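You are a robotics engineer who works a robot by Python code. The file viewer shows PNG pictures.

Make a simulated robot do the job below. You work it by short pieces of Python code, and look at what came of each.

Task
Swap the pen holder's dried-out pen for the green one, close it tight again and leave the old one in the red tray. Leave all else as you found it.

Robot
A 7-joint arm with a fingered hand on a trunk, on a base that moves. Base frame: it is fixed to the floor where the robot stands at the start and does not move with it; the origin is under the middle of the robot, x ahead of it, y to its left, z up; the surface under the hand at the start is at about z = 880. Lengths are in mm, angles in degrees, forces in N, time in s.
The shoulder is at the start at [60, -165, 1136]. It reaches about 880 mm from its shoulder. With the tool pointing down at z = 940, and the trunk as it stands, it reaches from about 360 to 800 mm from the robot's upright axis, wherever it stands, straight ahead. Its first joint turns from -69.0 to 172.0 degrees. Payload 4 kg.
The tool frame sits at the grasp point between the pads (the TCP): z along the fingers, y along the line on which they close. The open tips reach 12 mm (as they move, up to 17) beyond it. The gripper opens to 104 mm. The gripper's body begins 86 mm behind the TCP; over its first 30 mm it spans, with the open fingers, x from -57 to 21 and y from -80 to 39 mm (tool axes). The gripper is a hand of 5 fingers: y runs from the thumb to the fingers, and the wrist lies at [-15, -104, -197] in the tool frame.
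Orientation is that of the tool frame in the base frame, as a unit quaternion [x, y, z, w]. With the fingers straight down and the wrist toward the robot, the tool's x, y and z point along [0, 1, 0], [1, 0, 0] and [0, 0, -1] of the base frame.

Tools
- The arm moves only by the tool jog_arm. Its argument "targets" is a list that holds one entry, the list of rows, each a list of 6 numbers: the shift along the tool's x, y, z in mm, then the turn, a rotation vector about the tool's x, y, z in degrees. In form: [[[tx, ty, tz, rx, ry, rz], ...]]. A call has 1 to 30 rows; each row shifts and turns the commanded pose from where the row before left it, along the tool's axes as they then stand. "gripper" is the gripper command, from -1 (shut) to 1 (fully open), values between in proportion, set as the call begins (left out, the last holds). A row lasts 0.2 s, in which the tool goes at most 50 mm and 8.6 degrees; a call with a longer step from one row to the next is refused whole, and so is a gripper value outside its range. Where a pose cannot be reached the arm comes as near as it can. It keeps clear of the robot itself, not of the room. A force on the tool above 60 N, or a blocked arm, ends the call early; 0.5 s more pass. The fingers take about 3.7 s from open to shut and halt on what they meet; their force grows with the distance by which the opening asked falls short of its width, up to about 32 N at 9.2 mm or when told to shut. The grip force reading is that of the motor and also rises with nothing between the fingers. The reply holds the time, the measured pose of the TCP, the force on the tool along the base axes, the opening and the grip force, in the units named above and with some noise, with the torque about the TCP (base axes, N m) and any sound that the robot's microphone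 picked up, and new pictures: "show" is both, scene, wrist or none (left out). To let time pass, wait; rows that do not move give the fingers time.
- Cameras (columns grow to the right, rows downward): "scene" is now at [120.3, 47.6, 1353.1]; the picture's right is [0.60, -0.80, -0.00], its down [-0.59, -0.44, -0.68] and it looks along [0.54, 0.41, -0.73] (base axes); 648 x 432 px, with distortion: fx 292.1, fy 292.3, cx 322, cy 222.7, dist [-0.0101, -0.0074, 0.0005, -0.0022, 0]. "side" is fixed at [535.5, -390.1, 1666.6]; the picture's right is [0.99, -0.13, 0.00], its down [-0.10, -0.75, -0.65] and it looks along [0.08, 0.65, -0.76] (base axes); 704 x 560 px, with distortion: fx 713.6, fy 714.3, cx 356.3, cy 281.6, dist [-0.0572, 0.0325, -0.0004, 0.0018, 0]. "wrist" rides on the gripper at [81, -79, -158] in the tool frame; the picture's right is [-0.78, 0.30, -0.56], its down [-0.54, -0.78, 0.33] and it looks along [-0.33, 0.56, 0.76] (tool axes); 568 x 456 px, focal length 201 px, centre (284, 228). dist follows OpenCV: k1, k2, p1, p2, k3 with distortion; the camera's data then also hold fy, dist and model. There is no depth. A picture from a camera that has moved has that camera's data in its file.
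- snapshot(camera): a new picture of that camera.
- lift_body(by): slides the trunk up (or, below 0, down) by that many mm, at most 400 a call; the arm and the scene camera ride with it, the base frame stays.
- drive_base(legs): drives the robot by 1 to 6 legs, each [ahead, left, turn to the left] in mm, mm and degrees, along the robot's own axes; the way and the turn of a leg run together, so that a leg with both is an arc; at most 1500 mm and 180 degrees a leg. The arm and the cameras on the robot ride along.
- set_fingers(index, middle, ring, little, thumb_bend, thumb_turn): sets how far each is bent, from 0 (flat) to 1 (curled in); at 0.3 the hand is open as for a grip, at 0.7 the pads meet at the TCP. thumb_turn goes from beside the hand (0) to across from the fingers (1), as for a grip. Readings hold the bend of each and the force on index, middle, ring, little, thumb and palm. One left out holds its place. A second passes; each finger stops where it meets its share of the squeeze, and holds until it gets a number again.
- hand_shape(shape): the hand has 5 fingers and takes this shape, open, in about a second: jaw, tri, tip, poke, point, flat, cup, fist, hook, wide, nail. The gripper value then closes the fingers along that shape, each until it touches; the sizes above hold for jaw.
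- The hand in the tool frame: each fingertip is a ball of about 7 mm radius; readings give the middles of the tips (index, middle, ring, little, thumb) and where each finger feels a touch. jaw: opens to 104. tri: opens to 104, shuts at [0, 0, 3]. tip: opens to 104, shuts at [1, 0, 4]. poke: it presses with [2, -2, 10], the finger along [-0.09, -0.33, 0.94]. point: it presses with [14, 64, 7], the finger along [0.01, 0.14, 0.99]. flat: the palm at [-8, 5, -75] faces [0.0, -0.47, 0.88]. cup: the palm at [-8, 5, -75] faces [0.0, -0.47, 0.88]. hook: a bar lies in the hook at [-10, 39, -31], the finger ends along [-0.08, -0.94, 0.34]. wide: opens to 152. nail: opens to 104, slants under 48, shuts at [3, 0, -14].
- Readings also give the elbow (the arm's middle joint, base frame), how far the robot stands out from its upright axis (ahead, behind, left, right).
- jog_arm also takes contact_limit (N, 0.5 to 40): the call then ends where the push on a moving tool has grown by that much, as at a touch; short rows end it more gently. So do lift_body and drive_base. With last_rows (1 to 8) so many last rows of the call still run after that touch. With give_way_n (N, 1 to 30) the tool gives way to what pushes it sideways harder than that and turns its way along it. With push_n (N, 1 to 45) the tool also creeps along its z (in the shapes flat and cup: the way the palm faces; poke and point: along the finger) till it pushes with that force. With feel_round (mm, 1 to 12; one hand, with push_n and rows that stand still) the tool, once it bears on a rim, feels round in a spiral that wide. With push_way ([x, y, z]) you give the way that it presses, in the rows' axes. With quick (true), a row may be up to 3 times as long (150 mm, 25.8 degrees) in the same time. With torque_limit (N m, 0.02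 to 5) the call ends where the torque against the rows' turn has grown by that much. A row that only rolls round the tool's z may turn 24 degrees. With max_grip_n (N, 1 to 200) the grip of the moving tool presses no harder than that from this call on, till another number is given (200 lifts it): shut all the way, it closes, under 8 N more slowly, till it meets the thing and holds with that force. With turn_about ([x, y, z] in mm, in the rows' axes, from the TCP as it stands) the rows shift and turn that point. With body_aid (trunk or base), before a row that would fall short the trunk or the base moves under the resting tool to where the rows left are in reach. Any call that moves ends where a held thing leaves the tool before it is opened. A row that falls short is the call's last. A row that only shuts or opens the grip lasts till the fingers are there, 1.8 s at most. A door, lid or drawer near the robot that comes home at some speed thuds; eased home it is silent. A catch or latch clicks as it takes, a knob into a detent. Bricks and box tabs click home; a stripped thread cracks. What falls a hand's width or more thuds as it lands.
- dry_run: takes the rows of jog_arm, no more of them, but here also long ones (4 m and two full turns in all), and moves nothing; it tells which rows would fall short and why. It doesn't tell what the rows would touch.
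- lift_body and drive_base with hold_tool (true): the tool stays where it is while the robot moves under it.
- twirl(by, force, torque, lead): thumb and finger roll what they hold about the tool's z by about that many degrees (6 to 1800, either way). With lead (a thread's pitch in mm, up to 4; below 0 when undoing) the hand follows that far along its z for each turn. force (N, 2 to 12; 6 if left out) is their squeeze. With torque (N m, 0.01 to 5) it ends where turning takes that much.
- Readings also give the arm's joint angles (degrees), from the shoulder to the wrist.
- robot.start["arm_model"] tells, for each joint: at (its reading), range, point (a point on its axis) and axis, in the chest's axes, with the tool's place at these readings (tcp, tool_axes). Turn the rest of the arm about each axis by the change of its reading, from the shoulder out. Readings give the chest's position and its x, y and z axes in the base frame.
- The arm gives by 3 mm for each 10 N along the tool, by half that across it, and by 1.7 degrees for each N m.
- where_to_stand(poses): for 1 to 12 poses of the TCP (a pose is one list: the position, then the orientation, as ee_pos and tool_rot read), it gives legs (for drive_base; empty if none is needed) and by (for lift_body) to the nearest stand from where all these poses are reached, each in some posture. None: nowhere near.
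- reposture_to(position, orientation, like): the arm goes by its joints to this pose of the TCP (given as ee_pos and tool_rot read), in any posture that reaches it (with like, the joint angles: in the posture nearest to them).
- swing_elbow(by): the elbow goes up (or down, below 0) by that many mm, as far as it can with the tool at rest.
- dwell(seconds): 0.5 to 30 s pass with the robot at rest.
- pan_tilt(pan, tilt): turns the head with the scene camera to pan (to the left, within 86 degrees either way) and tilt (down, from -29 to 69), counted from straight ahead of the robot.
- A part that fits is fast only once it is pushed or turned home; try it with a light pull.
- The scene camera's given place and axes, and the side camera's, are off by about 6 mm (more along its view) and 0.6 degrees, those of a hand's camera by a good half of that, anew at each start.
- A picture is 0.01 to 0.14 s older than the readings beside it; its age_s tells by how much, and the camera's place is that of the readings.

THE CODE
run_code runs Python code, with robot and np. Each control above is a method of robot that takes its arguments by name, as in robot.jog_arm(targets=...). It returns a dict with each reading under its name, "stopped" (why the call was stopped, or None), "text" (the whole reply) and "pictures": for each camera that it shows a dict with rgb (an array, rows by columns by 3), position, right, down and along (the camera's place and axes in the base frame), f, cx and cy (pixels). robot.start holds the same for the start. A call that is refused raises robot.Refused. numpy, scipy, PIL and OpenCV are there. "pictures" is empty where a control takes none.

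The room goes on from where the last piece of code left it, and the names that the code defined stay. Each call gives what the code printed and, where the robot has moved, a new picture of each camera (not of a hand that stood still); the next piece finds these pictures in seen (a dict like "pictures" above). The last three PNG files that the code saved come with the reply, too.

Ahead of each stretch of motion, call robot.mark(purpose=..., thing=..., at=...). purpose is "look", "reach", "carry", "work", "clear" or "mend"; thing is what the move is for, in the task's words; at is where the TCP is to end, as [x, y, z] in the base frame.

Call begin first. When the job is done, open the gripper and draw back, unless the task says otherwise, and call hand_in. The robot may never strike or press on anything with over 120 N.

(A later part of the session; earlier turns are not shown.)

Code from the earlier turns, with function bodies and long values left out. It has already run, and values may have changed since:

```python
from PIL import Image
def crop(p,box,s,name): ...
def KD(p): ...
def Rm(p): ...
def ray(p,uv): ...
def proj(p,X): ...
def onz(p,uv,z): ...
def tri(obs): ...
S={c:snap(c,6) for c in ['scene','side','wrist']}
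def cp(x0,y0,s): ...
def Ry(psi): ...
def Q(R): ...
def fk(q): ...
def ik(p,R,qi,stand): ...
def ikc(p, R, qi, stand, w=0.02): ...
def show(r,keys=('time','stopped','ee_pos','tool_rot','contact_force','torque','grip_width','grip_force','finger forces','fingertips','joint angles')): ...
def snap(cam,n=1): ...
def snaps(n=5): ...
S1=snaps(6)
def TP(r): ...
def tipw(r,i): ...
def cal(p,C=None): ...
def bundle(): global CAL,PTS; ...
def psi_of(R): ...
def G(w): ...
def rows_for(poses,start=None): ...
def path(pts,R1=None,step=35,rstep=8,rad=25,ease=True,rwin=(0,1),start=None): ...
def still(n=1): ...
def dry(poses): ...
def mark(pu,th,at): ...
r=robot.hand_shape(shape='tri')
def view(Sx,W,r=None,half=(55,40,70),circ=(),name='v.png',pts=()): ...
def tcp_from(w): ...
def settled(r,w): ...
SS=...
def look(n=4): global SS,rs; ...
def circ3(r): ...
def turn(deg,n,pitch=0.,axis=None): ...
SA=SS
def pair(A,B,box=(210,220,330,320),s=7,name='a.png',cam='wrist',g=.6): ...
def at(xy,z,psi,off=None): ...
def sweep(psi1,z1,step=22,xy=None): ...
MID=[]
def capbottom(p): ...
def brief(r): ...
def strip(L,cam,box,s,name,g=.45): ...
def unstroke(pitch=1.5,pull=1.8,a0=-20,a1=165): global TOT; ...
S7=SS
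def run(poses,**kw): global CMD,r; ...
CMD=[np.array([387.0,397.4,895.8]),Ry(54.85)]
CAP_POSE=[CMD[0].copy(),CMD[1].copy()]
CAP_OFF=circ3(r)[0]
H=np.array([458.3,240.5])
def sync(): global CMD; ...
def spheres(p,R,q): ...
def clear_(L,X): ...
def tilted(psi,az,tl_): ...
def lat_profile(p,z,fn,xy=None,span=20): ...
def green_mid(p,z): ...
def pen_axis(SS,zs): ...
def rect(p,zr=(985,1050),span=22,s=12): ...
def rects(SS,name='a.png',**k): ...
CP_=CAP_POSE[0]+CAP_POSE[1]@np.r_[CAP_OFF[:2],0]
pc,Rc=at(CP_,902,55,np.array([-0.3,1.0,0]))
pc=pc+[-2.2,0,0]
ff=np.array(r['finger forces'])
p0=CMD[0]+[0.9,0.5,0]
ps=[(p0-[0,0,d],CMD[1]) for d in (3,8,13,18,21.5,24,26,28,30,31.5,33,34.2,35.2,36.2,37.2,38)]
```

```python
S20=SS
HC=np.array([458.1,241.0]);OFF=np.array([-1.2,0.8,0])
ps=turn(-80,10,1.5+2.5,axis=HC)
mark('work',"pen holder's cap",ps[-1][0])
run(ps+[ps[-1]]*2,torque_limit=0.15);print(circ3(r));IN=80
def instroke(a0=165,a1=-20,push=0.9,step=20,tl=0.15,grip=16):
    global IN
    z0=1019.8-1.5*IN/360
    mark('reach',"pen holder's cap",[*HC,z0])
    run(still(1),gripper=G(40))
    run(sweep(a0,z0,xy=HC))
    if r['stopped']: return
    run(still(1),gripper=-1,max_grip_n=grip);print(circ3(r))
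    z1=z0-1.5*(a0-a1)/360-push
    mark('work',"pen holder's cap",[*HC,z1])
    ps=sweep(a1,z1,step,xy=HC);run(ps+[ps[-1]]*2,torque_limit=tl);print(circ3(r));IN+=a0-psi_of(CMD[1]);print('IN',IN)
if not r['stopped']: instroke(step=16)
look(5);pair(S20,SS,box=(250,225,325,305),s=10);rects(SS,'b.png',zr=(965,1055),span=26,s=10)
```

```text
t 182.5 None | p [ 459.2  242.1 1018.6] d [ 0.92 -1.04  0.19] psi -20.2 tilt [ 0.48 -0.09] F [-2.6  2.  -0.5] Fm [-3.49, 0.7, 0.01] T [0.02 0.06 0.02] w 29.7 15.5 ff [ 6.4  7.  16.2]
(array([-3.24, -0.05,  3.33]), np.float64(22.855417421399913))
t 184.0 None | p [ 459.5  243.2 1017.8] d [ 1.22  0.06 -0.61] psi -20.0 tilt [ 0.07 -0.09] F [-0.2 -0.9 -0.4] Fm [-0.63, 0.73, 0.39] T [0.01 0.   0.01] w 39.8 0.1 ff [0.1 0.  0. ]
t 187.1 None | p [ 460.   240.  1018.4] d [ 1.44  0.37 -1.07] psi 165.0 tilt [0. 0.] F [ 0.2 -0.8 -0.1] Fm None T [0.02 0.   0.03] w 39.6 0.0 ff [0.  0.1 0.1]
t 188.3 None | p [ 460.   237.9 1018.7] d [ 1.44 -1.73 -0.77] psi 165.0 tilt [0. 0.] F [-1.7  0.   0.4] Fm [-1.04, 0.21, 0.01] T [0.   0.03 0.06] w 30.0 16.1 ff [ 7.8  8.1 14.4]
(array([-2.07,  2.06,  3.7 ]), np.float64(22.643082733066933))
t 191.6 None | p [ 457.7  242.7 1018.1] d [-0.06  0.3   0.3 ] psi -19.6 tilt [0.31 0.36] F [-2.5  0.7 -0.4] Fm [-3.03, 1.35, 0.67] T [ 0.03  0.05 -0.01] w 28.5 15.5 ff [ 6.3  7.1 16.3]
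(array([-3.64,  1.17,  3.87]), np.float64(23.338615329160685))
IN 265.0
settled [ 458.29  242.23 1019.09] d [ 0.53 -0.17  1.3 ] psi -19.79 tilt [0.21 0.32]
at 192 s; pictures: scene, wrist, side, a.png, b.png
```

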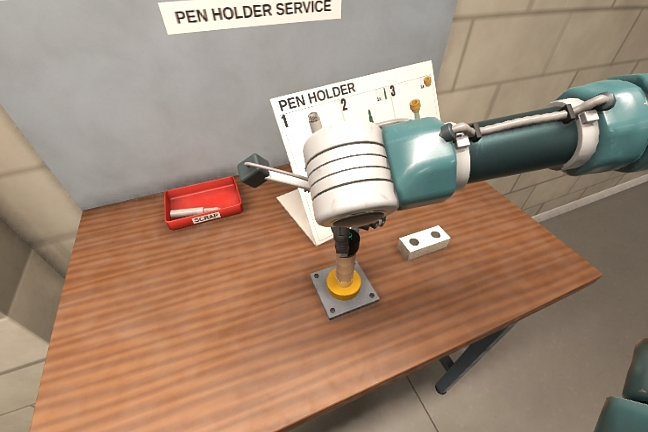

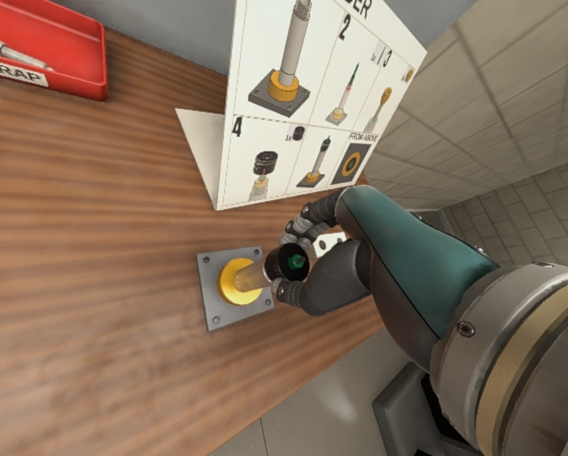

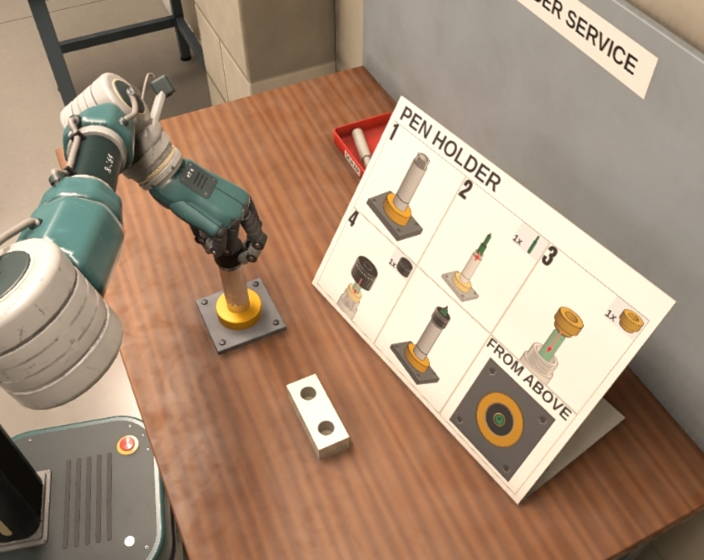

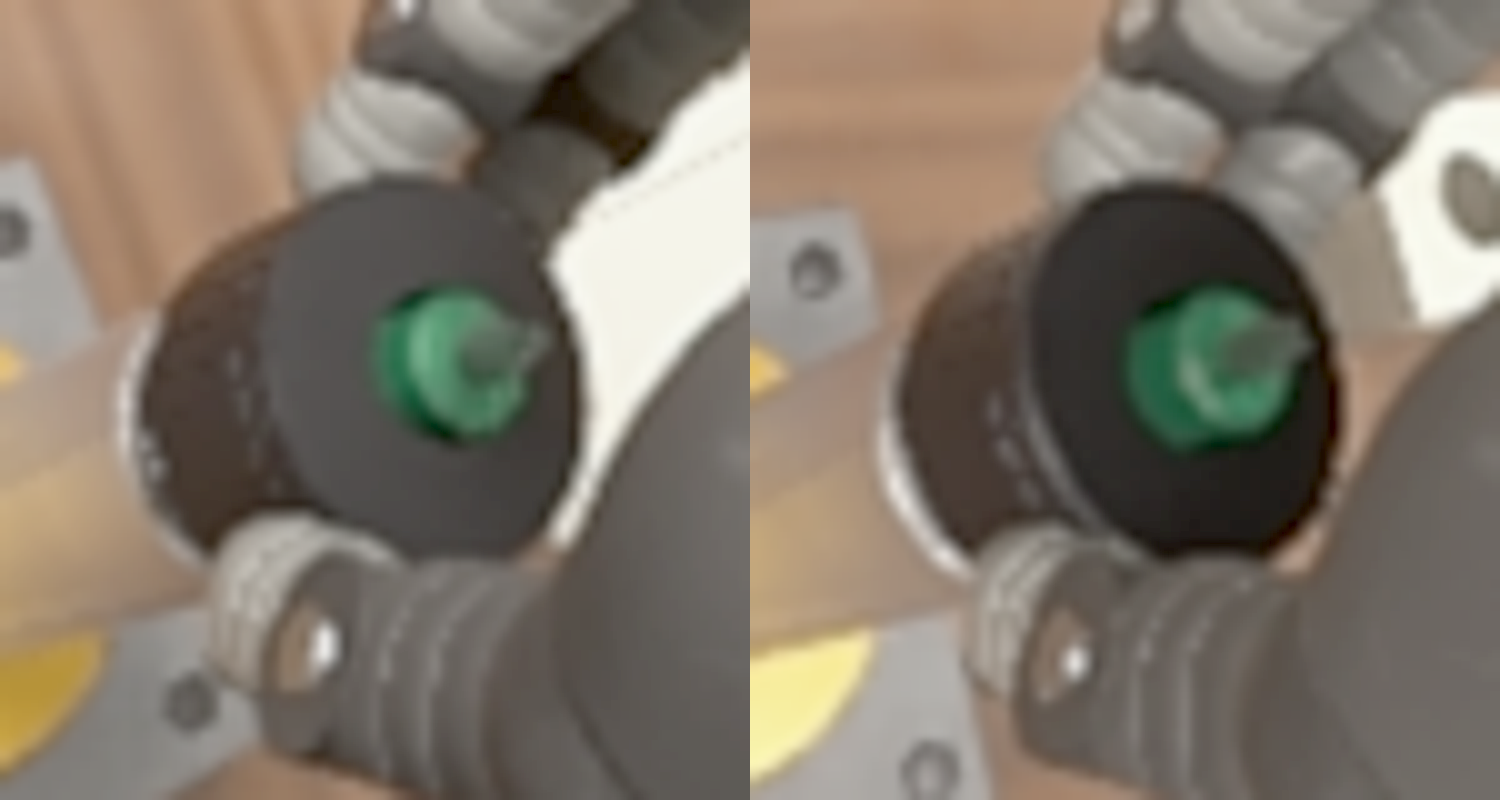

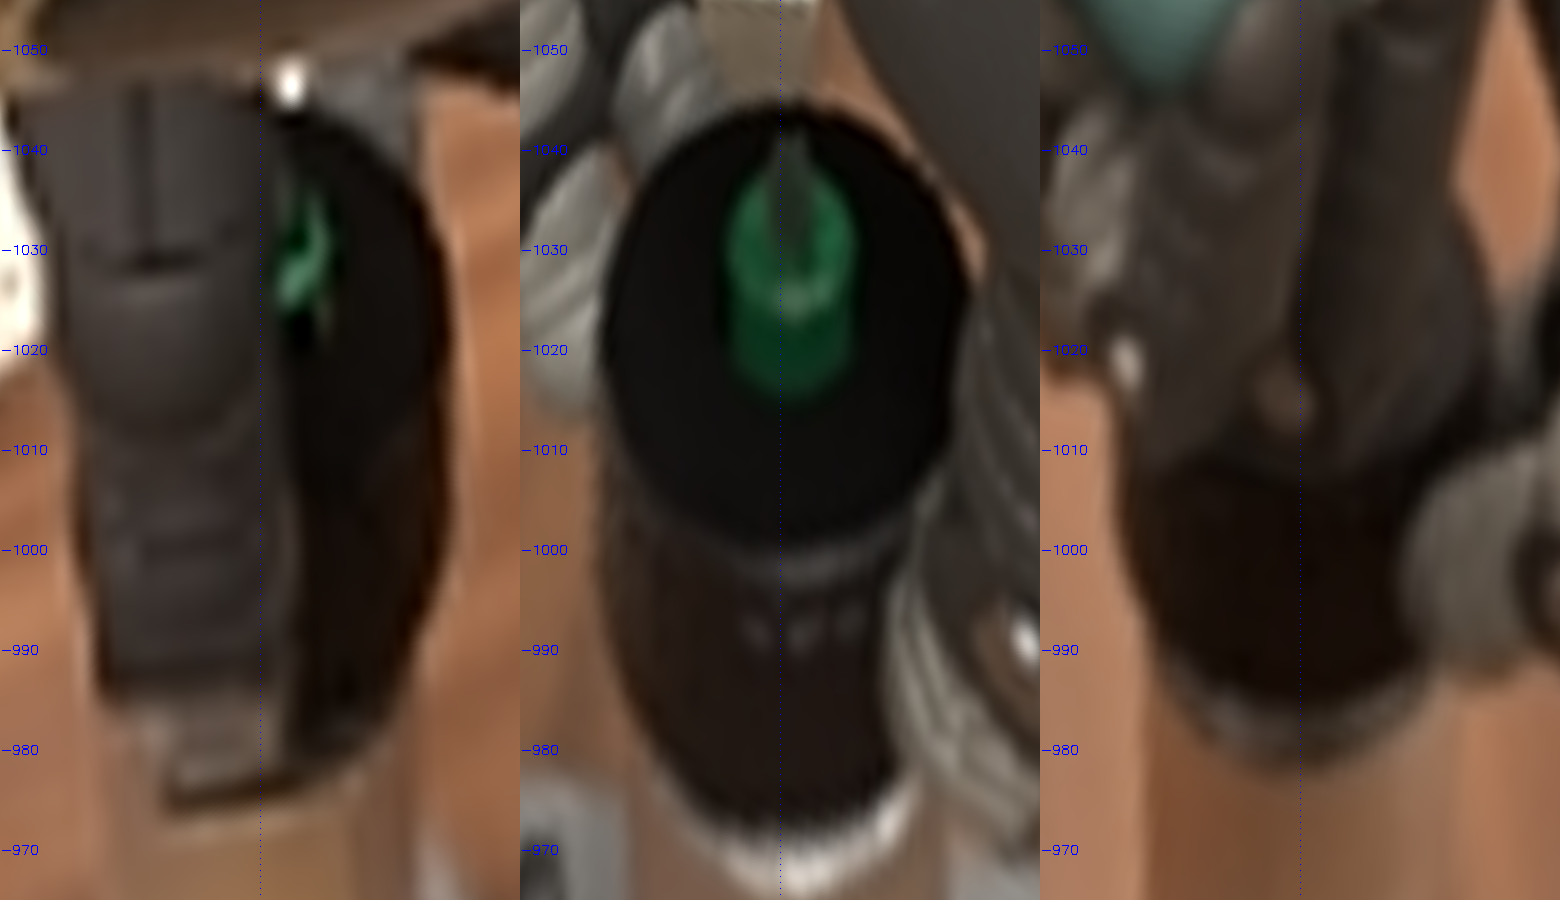

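```python
HC=HC+[-0.6,0.2];OFF=np.array([-1.4,1.0,0])
for i in range(5):
    instroke(push=0.5,step=20 if i<4 else 16)
    Fm=np.array(r.get('mean force',r['contact_force']))
    if r['stopped'] or np.abs(Fm).max()>8: break
look(5);pair(SA,SS,box=(250,225,325,305),s=10);rects(SS,'b.png',zr=(965,1055),span=26,s=10);rects(MID[0][1],'c.png',zr=(965,1055),span=26,s=10)
```

```text
t 193.1 None | p [ 457.9  241.6 1018.2] d [ 0.14 -0.8   0.4 ] psi -19.8 tilt [-0.25 -0.04] F [-0.6  1.3 -0.4] Fm [-0.87, 0.43, 0.4] T [0.03 0.02 0.02] w 39.4 0.1 ff [0. 0. 0.]
t 195.6 None | p [ 459.3  238.  1019.1] d [ 1.2  -1.59  0.4 ] psi 165.1 tilt [-0.05  0.25] F [-0.6  0.3  0.4] Fm None T [ 0.01 -0.01  0.  ] w 40.1 0.0 ff [0. 0. 0.]
t 196.9 None | p [ 458.9  238.1 1018.4] d [ 0.8  -1.49 -0.3 ] psi 165.1 tilt [-0.07  0.09] F [ 0.1 -0.2 -1.1] Fm [-0.68, 0.11, 0.19] T [ 0.01  0.01 -0.02] w 31.1 11.5 ff [4.7 5.5 9.6]
(array([-2.05,  1.29,  3.73]), np.float64(22.954916219343392))
t 199.6 None | p [ 457.1  241.9 1016.8] d [ 0.06 -0.96 -0.62] psi -20.0 tilt [0.25 0.04] F [-1.9  1.8  0. ] Fm [-2.31, 0.29, -0.13] T [0.04 0.01 0.01] w 29.6 16.4 ff [ 6.4  7.1 15. ]
(array([-2.53,  1.03,  3.3 ]), np.float64(22.73669580647782))
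IN 450.0
t 201.1 None | p [ 457.4  242.5 1017.9] d [ 0.36 -0.36  0.48] psi -19.7 tilt [ 0.13 -0.19] F [-0.3  0.  -0.3] Fm [-0.25, 0.66, -0.76] T [ 0.02 -0.01 -0.02] w 39.3 0.1 ff [0.  0.  0.1]
t 203.8 None | p [ 460.9  238.5 1017.4] d [ 2.8  -1.09 -0.52] psi 165.1 tilt [-0.05  0.25] F [0.2 0.5 0. ] Fm None T [ 0.    0.03 -0.03] w 39.9 0.1 ff [0.  0.  0.1]
t 205.1 None | p [ 460.5  239.  1017.9] d [ 2.4  -0.59 -0.02] psi 165.1 tilt [-0.09 -0.07] F [-1.6 -0.9 -0.6] Fm [-0.81, 0.4, 0.18] T [-0.01  0.02  0.01] w 28.0 16.4 ff [ 7.9  8.6 14.2]
(array([-1.8 ,  0.85,  3.5 ]), np.float64(22.911008558880756))
t 207.8 None | p [ 458.9  241.7 1018.5] d [ 1.86 -1.16  1.85] psi -19.5 tilt [0.41 0.01] F [-1.3  0.1  0.1] Fm [-1.66, -0.92, 0.53] T [ 0.02 -0.02  0.02] w 27.8 15.9 ff [ 7.4  7.6 15.4]
(array([-2.64,  0.23,  3.57]), np.float64(23.245415378869716))
IN 635.0
t 209.3 None | p [ 459.1  241.8 1018. ] d [ 2.06 -1.06  1.35] psi -20.0 tilt [ 0.16 -0.03] F [ 0.6 -0.1  0.3] Fm [-0.29, -0.16, 0.32] T [ 0.    0.   -0.01] w 39.0 0.0 ff [0.  0.  0.1]
t 211.9 None | p [ 459.8  239.3 1017.6] d [ 1.7  -0.29  0.45] psi 165.0 tilt [0.11 0.23] F [ 0.7 -0.5  0.4] Fm None T [-0.02  0.01 -0.01] w 38.6 0.1 ff [0.  0.  0.1]
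t 213.2 None | p [ 459.4  239.6 1017.2] d [1.3  0.01 0.05] psi 164.9 tilt [0.18 0.14] F [-1.9  0.4  0.2] Fm [-1.45, 0.24, 0.12] T [-0.02  0.01 -0.02] w 29.3 11.3 ff [5.4 5.9 9.1]
(array([-0.33,  0.95,  3.67]), np.float64(23.854853804958367))
t 216.1 None | p [ 458.6  243.6 1017.3] d [1.56 0.74 1.42] psi -19.8 tilt [0.28 0.2 ] F [-1.7  0.6  0.5] Fm [-1.19, 0.6, 0.1] T [-0.01  0.02  0.  ] w 29.3 11.2 ff [ 4.9  5.  10. ]
(array([-3.68, -0.74,  3.57]), np.float64(23.66375755857499))
IN 820.0
t 217.6 None | p [ 458.5  243.8 1017.7] d [1.46 0.94 1.82] psi -19.6 tilt [0.28 0.2 ] F [ 0.2  0.2 -0.2] Fm [-0.06, 0.19, -0.63] T [-0.01 -0.01  0.  ] w 40.4 0.1 ff [0. 0. 0.]
t 220.1 None | p [ 459.8  239.4 1016.4] d [ 1.7  -0.19  0.02] psi 165.3 tilt [-0.28  0.36] F [0.3 0.4 0.3] Fm None T [-0.03  0.01  0.  ] w 40.3 0.1 ff [0.1 0.1 0. ]
t 221.4 None | p [ 459.6  239.1 1016. ] d [ 1.5  -0.49 -0.38] psi 165.0 tilt [-0.32  0.04] F [-0.6 -0.1 -0.5] Fm [-0.75, 0.15, 0.03] T [-0.01 -0.01  0.03] w 30.0 15.9 ff [ 7.9  7.  14.1]
(array([0.5 , 0.26, 3.73]), np.float64(23.26647714344984))
t 224.2 None | p [ 458.1  242.5 1016.5] d [ 1.06 -0.36  1.39] psi -19.5 tilt [0.44 0.17] F [-2.4 -2.9  0. ] Fm [-2.96, -3.4, 0.28] T [-0.02  0.03  0.04] w 29.1 15.5 ff [ 6.5  7.5 15.2]
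(array([-0.78, -0.28,  4.03]), np.float64(23.28175972248787))
IN 1005.0
t 225.7 None | p [ 458.   242.7 1016.7] d [ 0.96 -0.16  1.59] psi -19.5 tilt [ 0.23 -0.12] F [ 0.  -0.3 -0.2] Fm [-0.65, -1.17, -0.48] T [0.01 0.01 0.  ] w 39.6 0.0 ff [0.  0.  0.1]
t 228.5 None | p [ 460.1  239.3 1016.5] d [ 2.   -0.29  0.89] psi 165.3 tilt [0.04 0.32] F [-0.2  0.4  0. ] Fm None T [0.03 0.02 0.02] w 40.2 0.1 ff [0.  0.  0.1]
t 229.8 None | p [ 459.8  239.7 1016. ] d [1.7  0.11 0.39] psi 165.3 tilt [-0.05  0.25] F [-1.3  0.4  0. ] Fm [-1.38, 0.58, 0.15] T [-0.02  0.03  0.03] w 30.7 15.5 ff [ 8.3  7.7 13.5]
(array([1.22, 0.87, 3.93]), np.float64(22.889688355402605))
t 233.1 None | p [ 457.8  241.8 1016.2] d [ 0.76 -1.06  1.86] psi -20.0 tilt [0.19 0.13] F [-3.2 -5.9  0.6] Fm [-2.47, -5.6, 0.37] T [-0.03  0.06  0.01] w 29.0 16.0 ff [ 6.9  6.7 15.9]
(array([-0.45, -0.3 ,  3.77]), np.float64(23.0119988877839))
IN 1190.0
settled [ 459.84  241.87 1017.06] d [ 2.8  -0.99  2.72] psi -20.01 tilt [0.15 0.26]
at 233 s; pictures: scene, wrist, side, a.png, b.png, c.png
```

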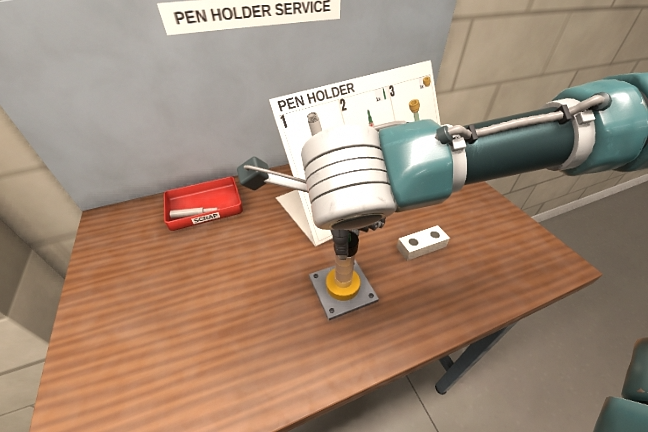

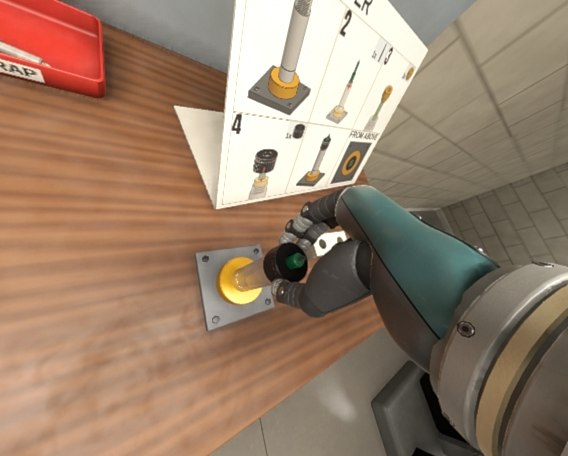

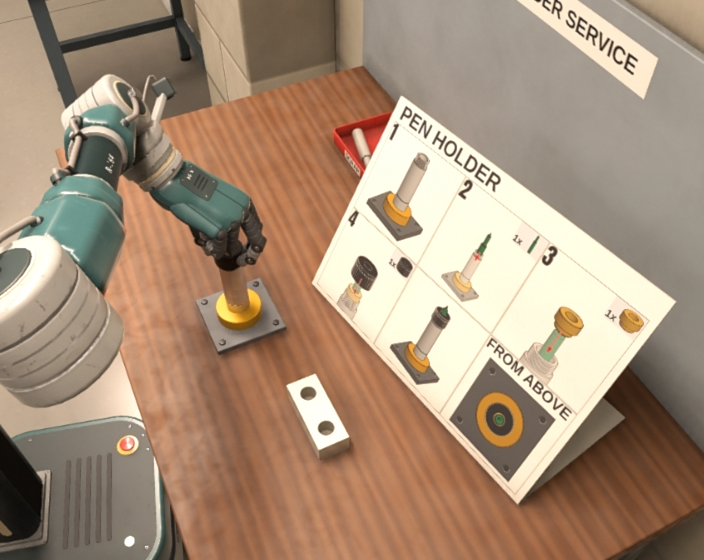

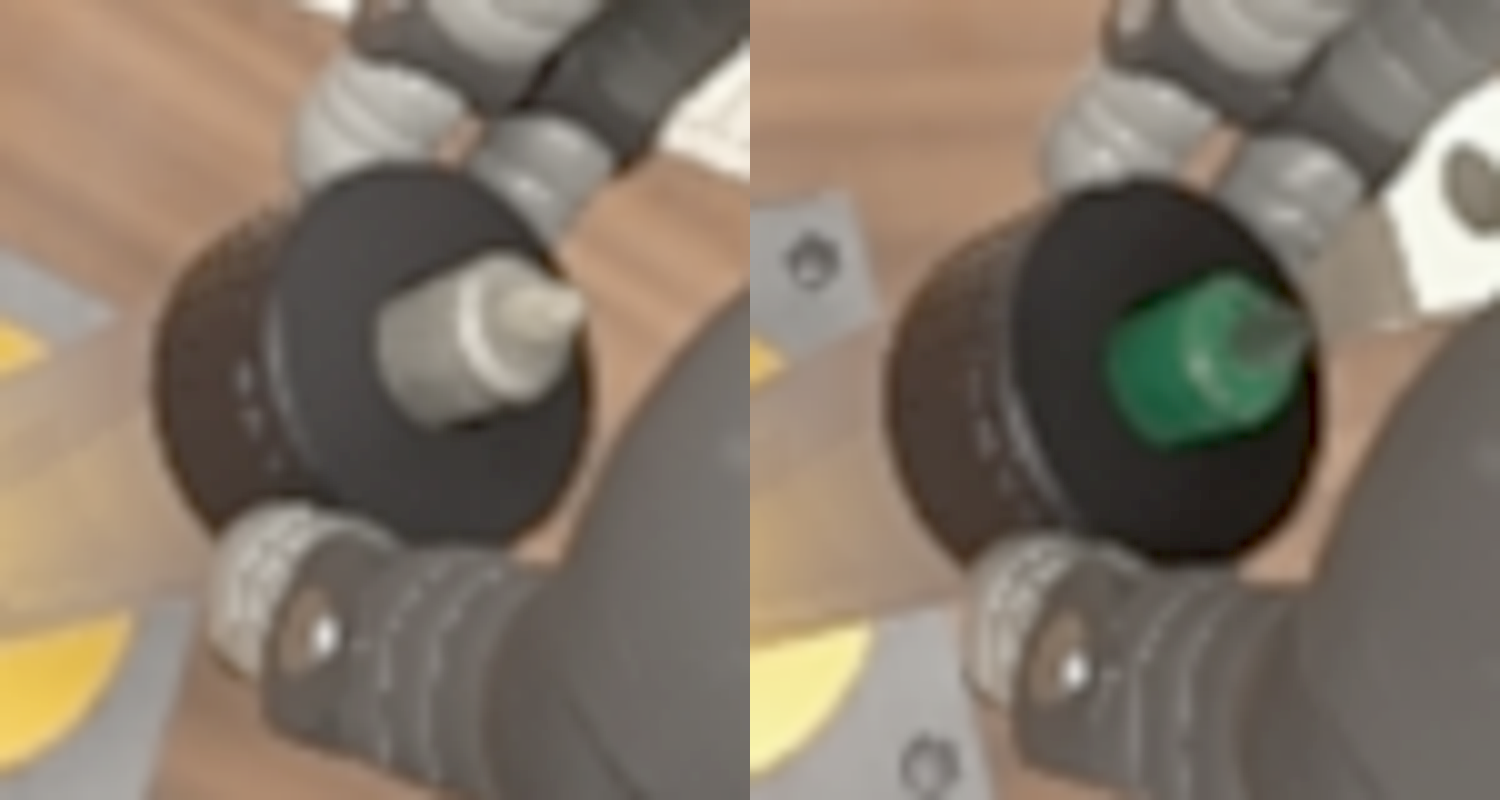

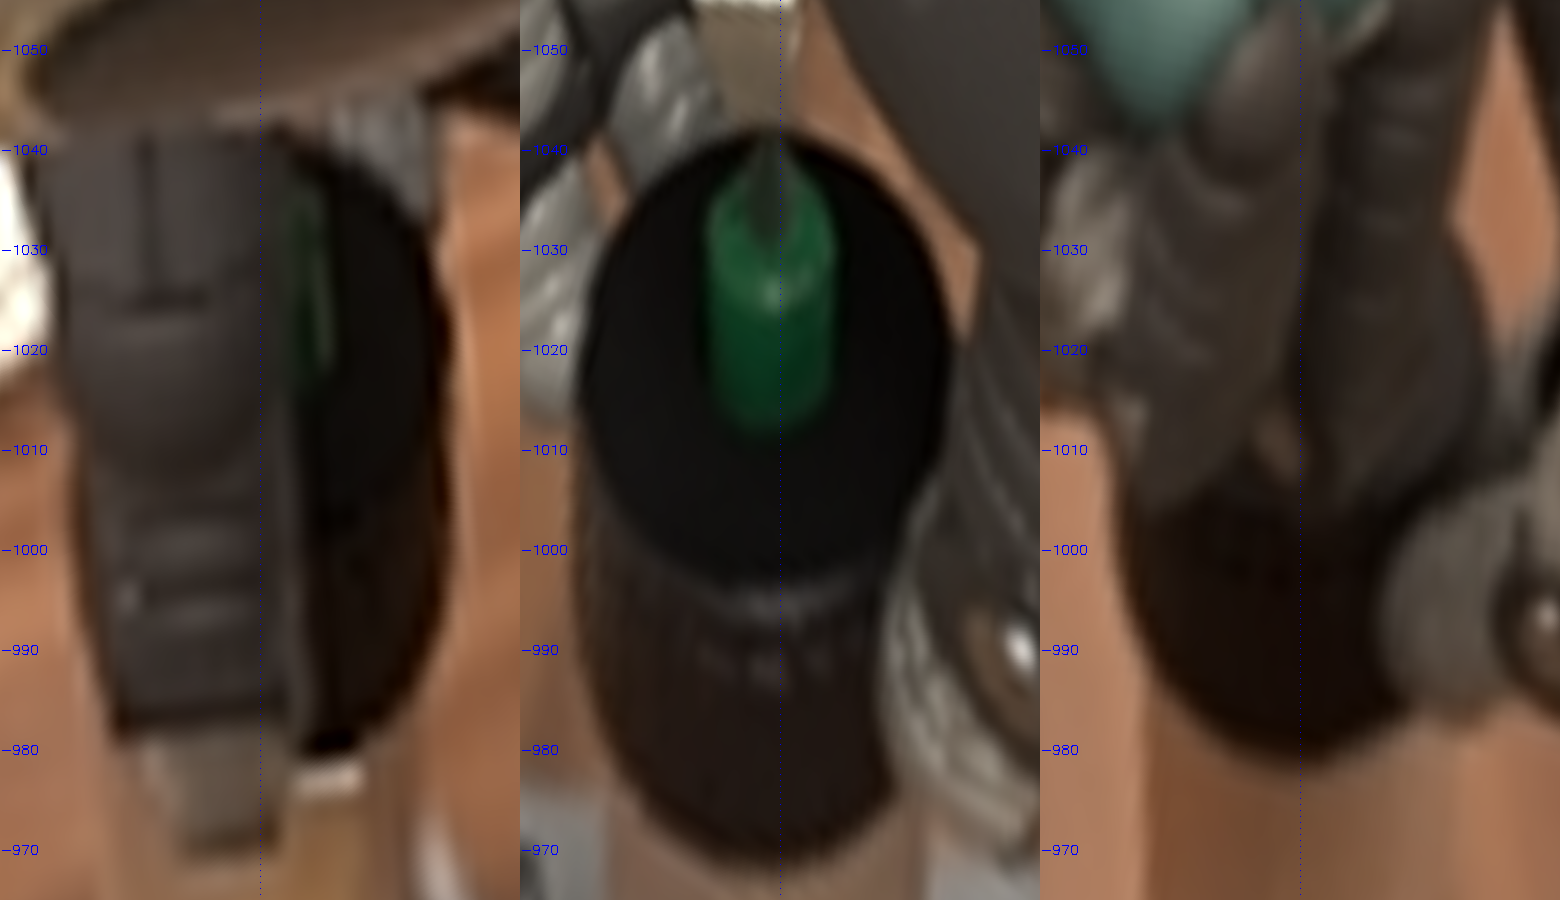

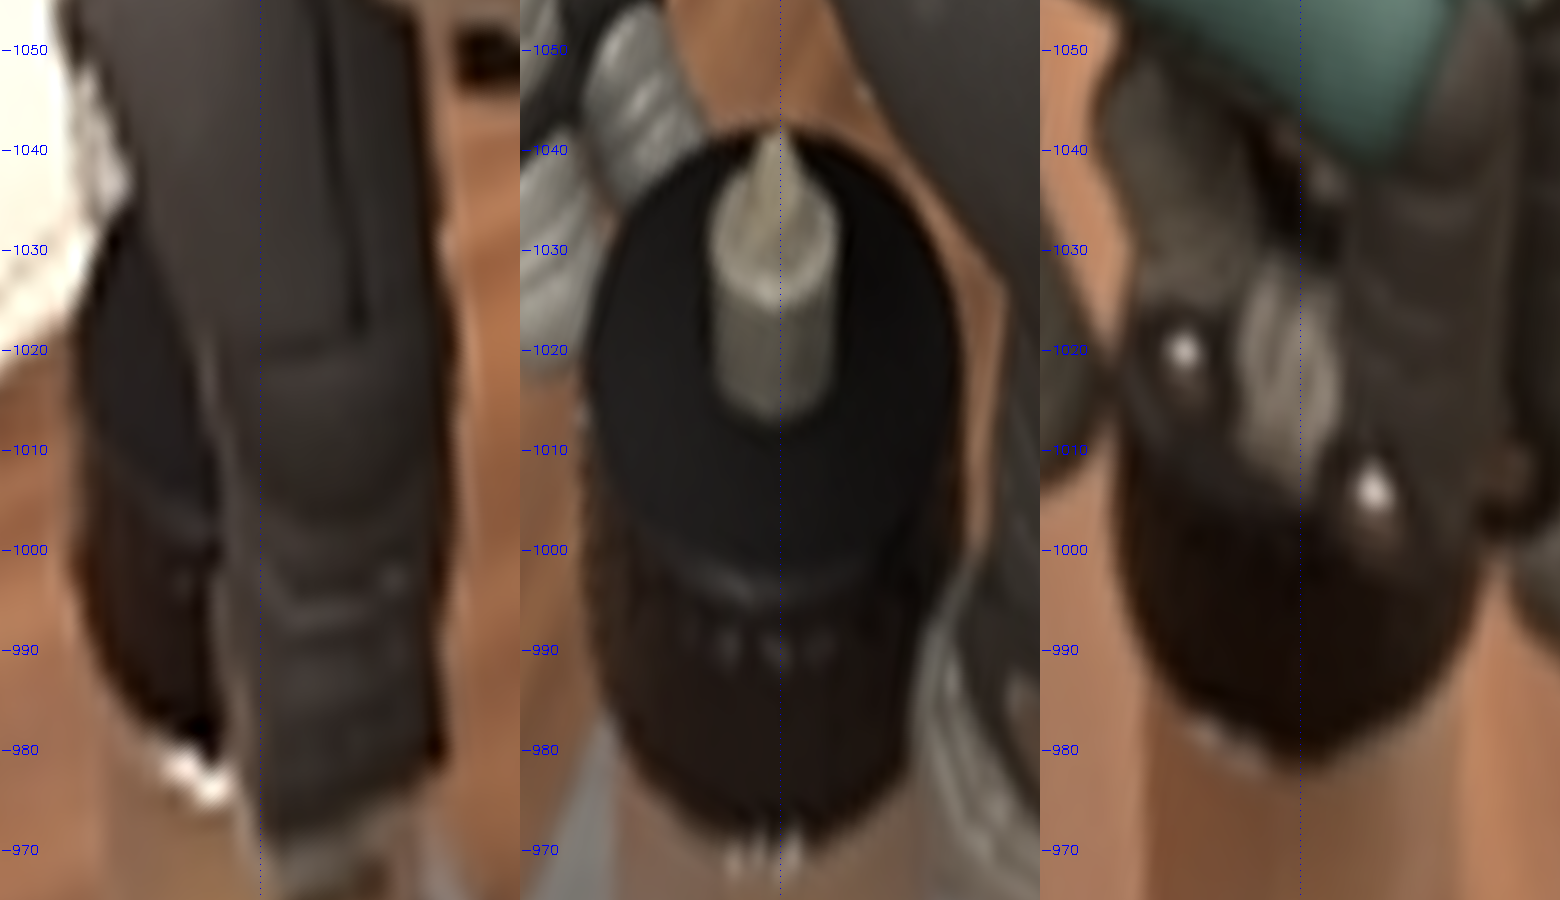

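```python
HC=HC+[-0.6,-0.7];CMD[0]=CMD[0]+[0,0,1.0]
for i in range(2):
    instroke(push=0.2,step=7.2,tl=0.13,grip=9)
    if r['stopped'] or abs(r['torque'][2])>0.11: break
print(r['text'])
look(5);pair(SA,SS,box=(250,225,325,305),s=10);rects(SS,'b.png',zr=(965,1055),span=26,s=10)
```

```text
t 235.4 None | p [ 457.9  241.3 1015.8] d [ 0.86 -1.56  0.46] psi -19.8 tilt [0.22 0.29] F [0.  0.3 0.4] Fm [-0.57, -0.82, 0.35] T [0.03 0.04 0.01] w 39.2 0.1 ff [0.  0.1 0. ]
t 237.9 None | p [ 459.5  239.9 1015.3] d [2.   1.01 0.46] psi 165.6 tilt [-0.44  0.38] F [0.  0.5 0.2] Fm None T [ 0.03 -0.02  0.01] w 40.0 0.1 ff [0.  0.1 0. ]
t 239.2 None | p [ 457.6  240.  1014.2] d [ 0.1   1.11 -0.64] psi 165.3 tilt [-0.16  0.02] F [-0.5 -0.3 -0.4] Fm [-0.57, 0.09, 0.07] T [-0.02 -0.01  0.03] w 31.9 9.0 ff [4.5 4.7 8.6]
(array([-0.19,  0.64,  3.77]), np.float64(23.643505272039352))
t 245.2 None | p [ 459.4  242.6 1014.9] d [2.96 0.44 1.03] psi -20.0 tilt [-0.03 -0.16] F [-1.4 -1.3 -0.3] Fm [-1.2, -1.78, -0.53] T [-0.02  0.01  0.03] w 31.7 9.5 ff [3.7 4.3 8.9]
(array([-0.8 ,  0.28,  3.53]), np.float64(23.284414515049374))
IN 1375.0
t 246.4 None | p [ 458.4  243.4 1015. ] d [1.96 1.24 1.13] psi -19.8 tilt [-0.03 -0.16] F [-0.1  0.  -0.4] Fm [-0.28, -0.53, -0.42] T [0.   0.02 0.01] w 39.1 0.0 ff [0.  0.  0.1]
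t 249.0 None | p [ 460.4  239.2 1015.6] d [2.9  0.31 1.53] psi 165.2 tilt [-0.14  0.18] F [ 0.1 -0.4  0.5] Fm None T [-0.01  0.01  0.  ] w 39.3 0.1 ff [0.1 0.1 0. ]
t 250.1 None | p [ 460.4  239.2 1015.1] d [2.9  0.31 1.03] psi 165.2 tilt [-0.14  0.18] F [-1.6  1.  -0.1] Fm [-0.7, 0.57, 0.27] T [ 0.    0.06 -0.01] w 30.6 6.2 ff [3.3 4.1 6.5]
(array([1.09, 0.99, 3.87]), np.float64(24.35935827526293))
t 254.7 stopped in row 19: the torque grew by the amount asked; the commanded pose is now the measured one | p [ 458.2  240.8 1014.9] d [0. 0. 0.] psi 38.8 tilt [0.05 0.36] F [ 0.8 -4.2 -0.4] Fm None T [-0.03 -0.01  0.19] w 30.6 8.6 ff [ 3.6  3.5 10.4]
   > stopped in row 19: the torque grew by the amount asked; the commanded pose is now the measured one
(array([ 0.39, -0.02,  3.33]), np.float64(23.793761560660307))
IN 1501.18342078146
time: 254.7
ee_pos: [458.2, 240.8, 1014.9]
tool_rot: [0.432, 0.902, 0.003, -0.001]
contact_force: [0.8, -4.2, -0.4]
torque: [-0.03, -0.01, 0.19]
grip_width: 30.6
grip_force: 8.6
shape: tri
bend: [0.59, 0.59, 1.0, 1.0, 0.58, 1.0]
finger forces: [3.6, 3.5, 0.1, 0.0, 10.4, 0.0]
fingertips: [[9.4, 22.0, 3.8], [-9.1, 21.8, 3.6], [-24.6, -3.7, -66.3], [-36.9, -6.2, -70.9], [-2.8, -23.6, 2.6]]
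touch: [[6.8, 16.9, 3.7], [-7.1, 16.7, 4.0], -, -, [-0.7, -18.2, 2.8]]
joint angles: [115.9, 62.1, -103.2, 133.1, 81.3, -59.7, 42.5]
elbow: [281.6, -136.6, 1212.2]
joints allow a turn about the tool's z of: [160.0, -210.0]
trunk travel left (down, up): [-634.0, 276.0]
robot x, y, heading: [22.1, 299.9, 4.8]
stands out: [491.0, 240.0, 240.0, 527.0]
chest position: [22.4, 294.5, 1137.7]
chest axes: [[0.9963, 0.0859, -0.0021], [-0.0859, 0.9963, 0.0038], [0.0024, -0.0036, 1.0]]
head pan, tilt: [-8.0, 45.1]
stopped in row 19: the torque grew by the amount asked; the commanded pose is now the measured one
settled [ 459.46  239.36 1014.96] d [ 1.26 -1.44  0.06] psi 38.82 tilt [0.03 0.38]
at 255 s; pictures: scene, wrist, side, a.png, b.png
```

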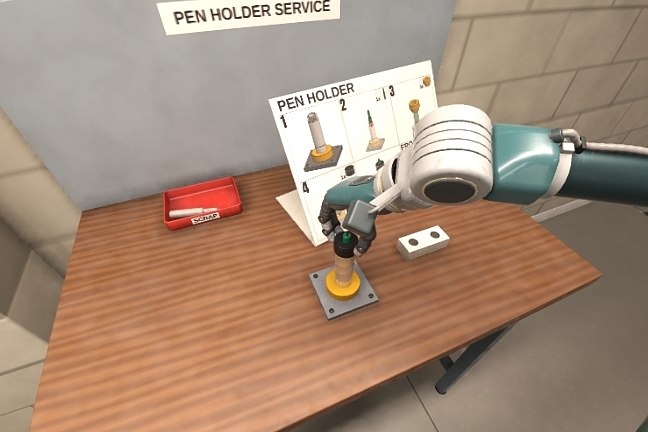

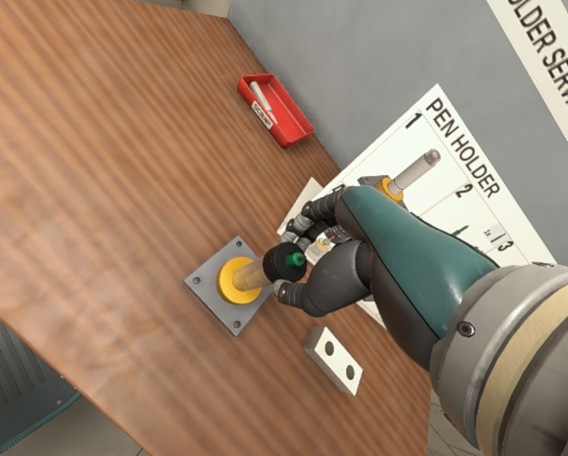

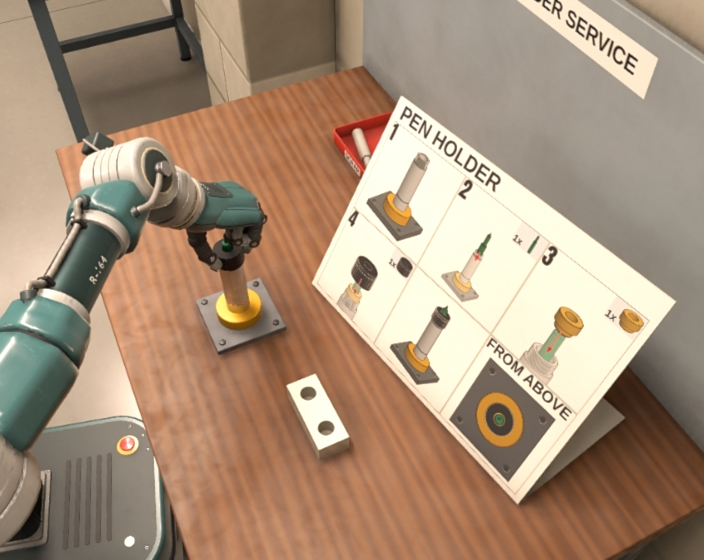

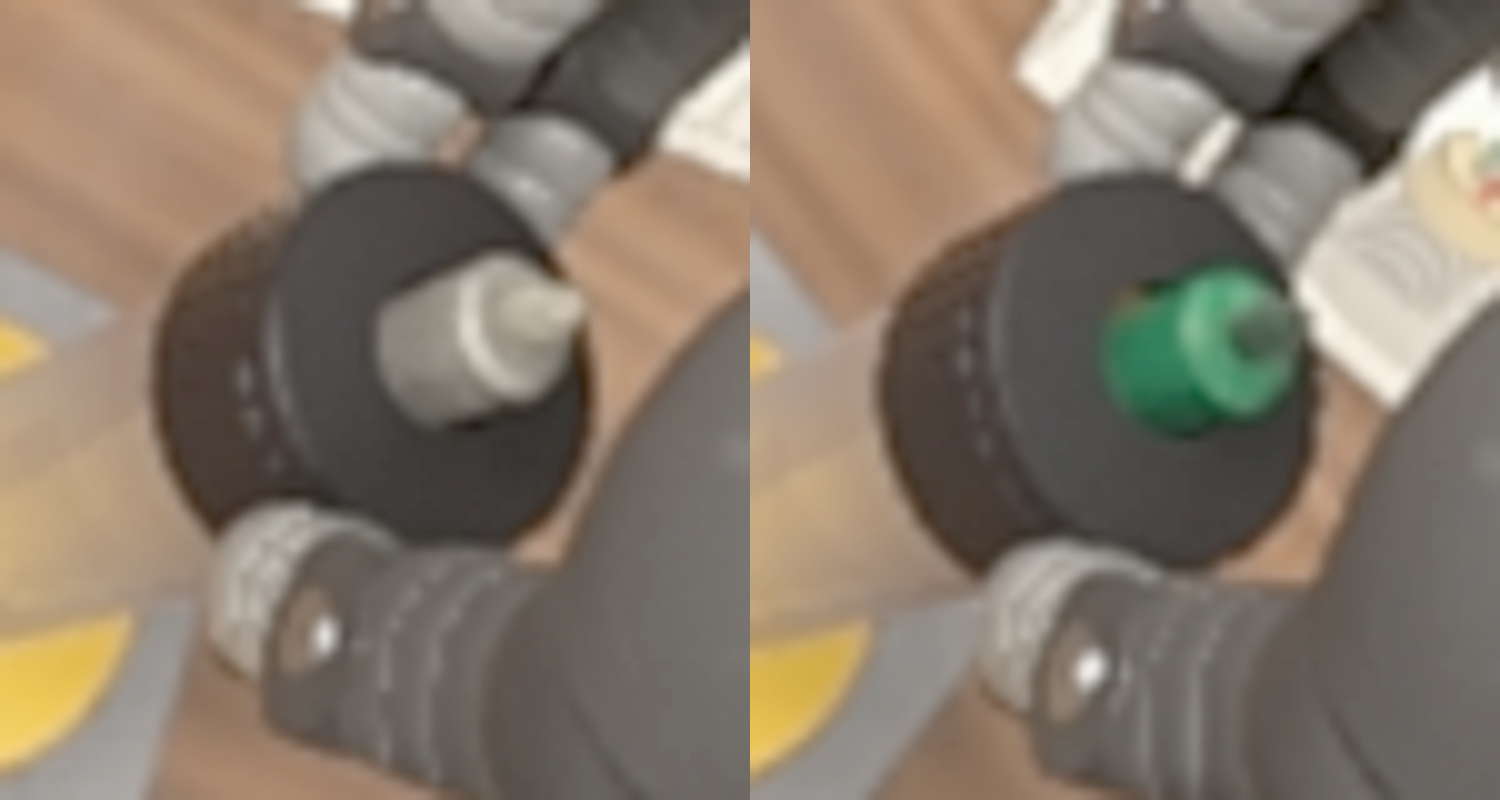

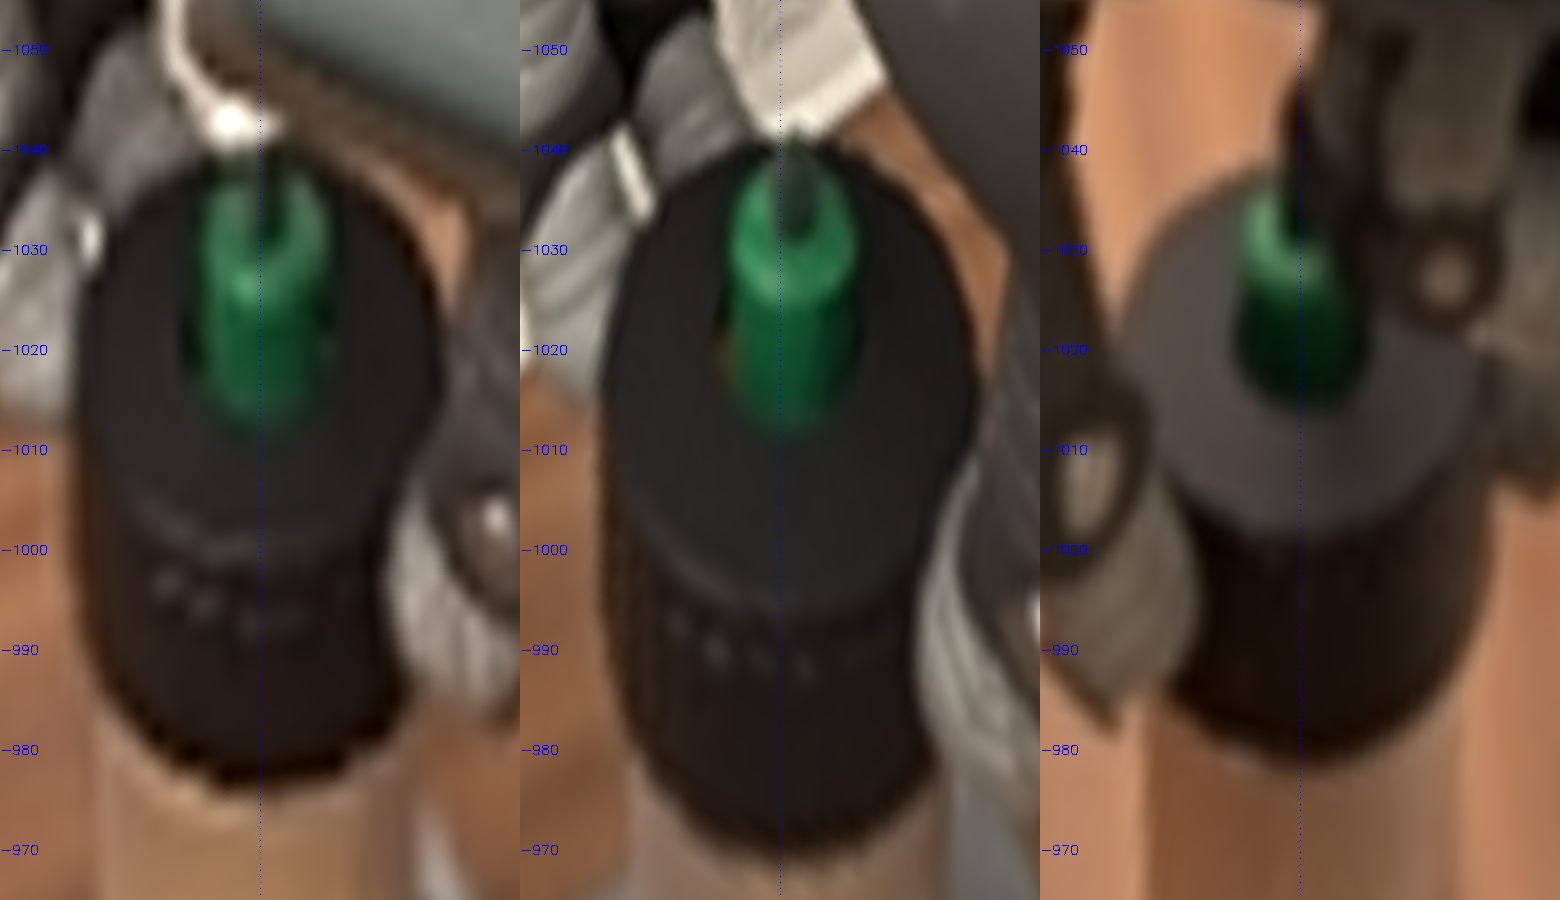

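```python
CMD=[CMD[0],Ry(38.8)]
ax=(CMD[0]+CMD[1]@np.array([0.3,0.2,0]))[:2]
mark('work',"pen holder's cap",CMD[0])
run(still(2),gripper=-1,max_grip_n=18)
for i in range(4):
    run(turn(-3,2,1.5,axis=ax))
    if r['stopped'] or r['torque'][2]>0.31: break
print(r['fingertips'])
```

```text
t 255.3 None | p [ 458.3  240.4 1015. ] d [ 0.1 -0.4  0.1] psi 38.8 tilt [0.09 0.46] F [ 1.3 -4.9  0.9] Fm [1.29, -4.46, -0.15] T [ 0.03 -0.05  0.22] w 28.5 17.4 ff [ 8.5  7.1 19.3]
t 256.0 None | p [ 458.2  240.5 1015.1] d [ 0.02 -0.3   0.21] psi 35.7 tilt [0.21 0.15] F [ 1.3 -7.1  0.1] Fm None T [ 0.   -0.05  0.19] w 28.4 17.1 ff [ 7.9  7.  19.8]
t 256.6 None | p [ 458.1  240.4 1015. ] d [-0.06 -0.4   0.13] psi 33.0 tilt [0.02 0.51] F [ 1.5 -5.6  0. ] Fm None T [ 0.02 -0.03  0.3 ] w 28.7 17.8 ff [ 8.7  7.3 19.8]
t 257.2 None | p [ 458.2  240.5 1014.9] d [ 0.06 -0.3   0.04] psi 30.3 tilt [0.29 0.5 ] F [ 1.  -5.4  0.6] Fm None T [ 0.01 -0.04  0.33] w 28.7 18.1 ff [ 8.8  7.  20.1]
[[7.7, 22.6, 3.0], [-8.2, 21.0, 4.1], [-26.3, -3.7, -66.2], [-37.1, -4.5, -70.0], [-2.4, -22.9, 3.2]]
at 257 s; pictures: scene, wrist, side
```

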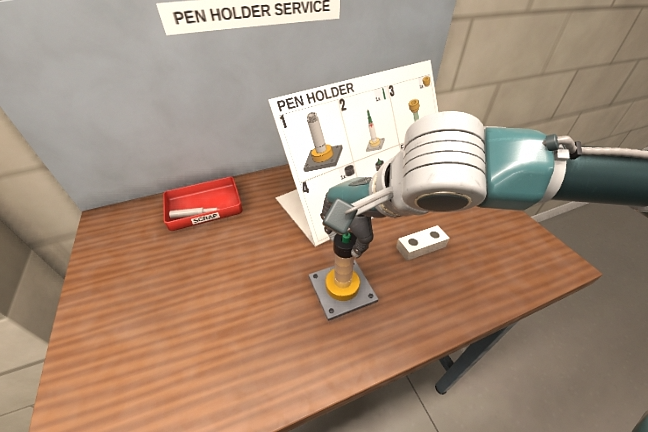

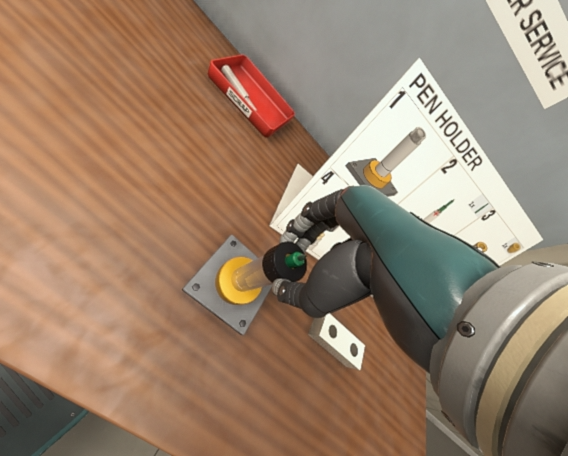

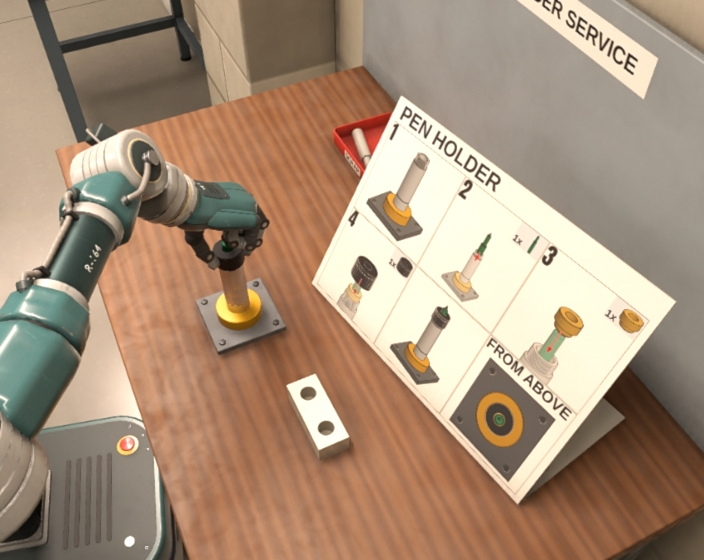

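```python
pe=np.array([450,170,1150.])
mark('clear',"pen holder's cap",pe)
run(still(1),gripper=G(44))
run(path([[*CMD[0][:2],1110],pe],Ry(45),step=35,rad=40),gripper=1,max_grip_n=200)
look(6)
pair(S,SS,box=(170,90,420,470),s=3,cam='side',g=1,name='a.png')
Image.fromarray(np.hstack([rect(x['side'],zr=(970,1050),span=24) for x in (S,SS)]+[rect(SS['scene'],zr=(970,1050),span=24)])).save('b.png')
pair(S1,SS,box=(150,160,470,330),s=3,cam='scene',g=1,name='c.png')
print(r['grip_width'])
```

```text
t 259.1 None | p [ 458.4  240.8 1014.5] d [ 0.26  0.   -0.36] psi 30.3 tilt [0.23 0.4 ] F [0.5 0.5 0.4] Fm [0.0, -1.32, 0.31] T [0.01 0.01 0.02] w 44.5 0.0 ff [0.  0.  0.1]
t 261.2 None | p [ 448.8  169.5 1149.6] d [-1.2 -0.5 -0.4] psi 44.7 tilt [-0.04  0.51] F [ 0.2 -0.7  0.7] Fm None T [ 0.02 -0.01  0.01] w 96.3 0.0 ff [0.1 0.1 0. ]
settled [ 450.02  169.93 1149.46] d [ 0.02 -0.07 -0.54] psi 44.70 tilt [0.04 0.34]
96.3
at 270 s; pictures: scene, wrist, side, a.png, b.png, c.png
```

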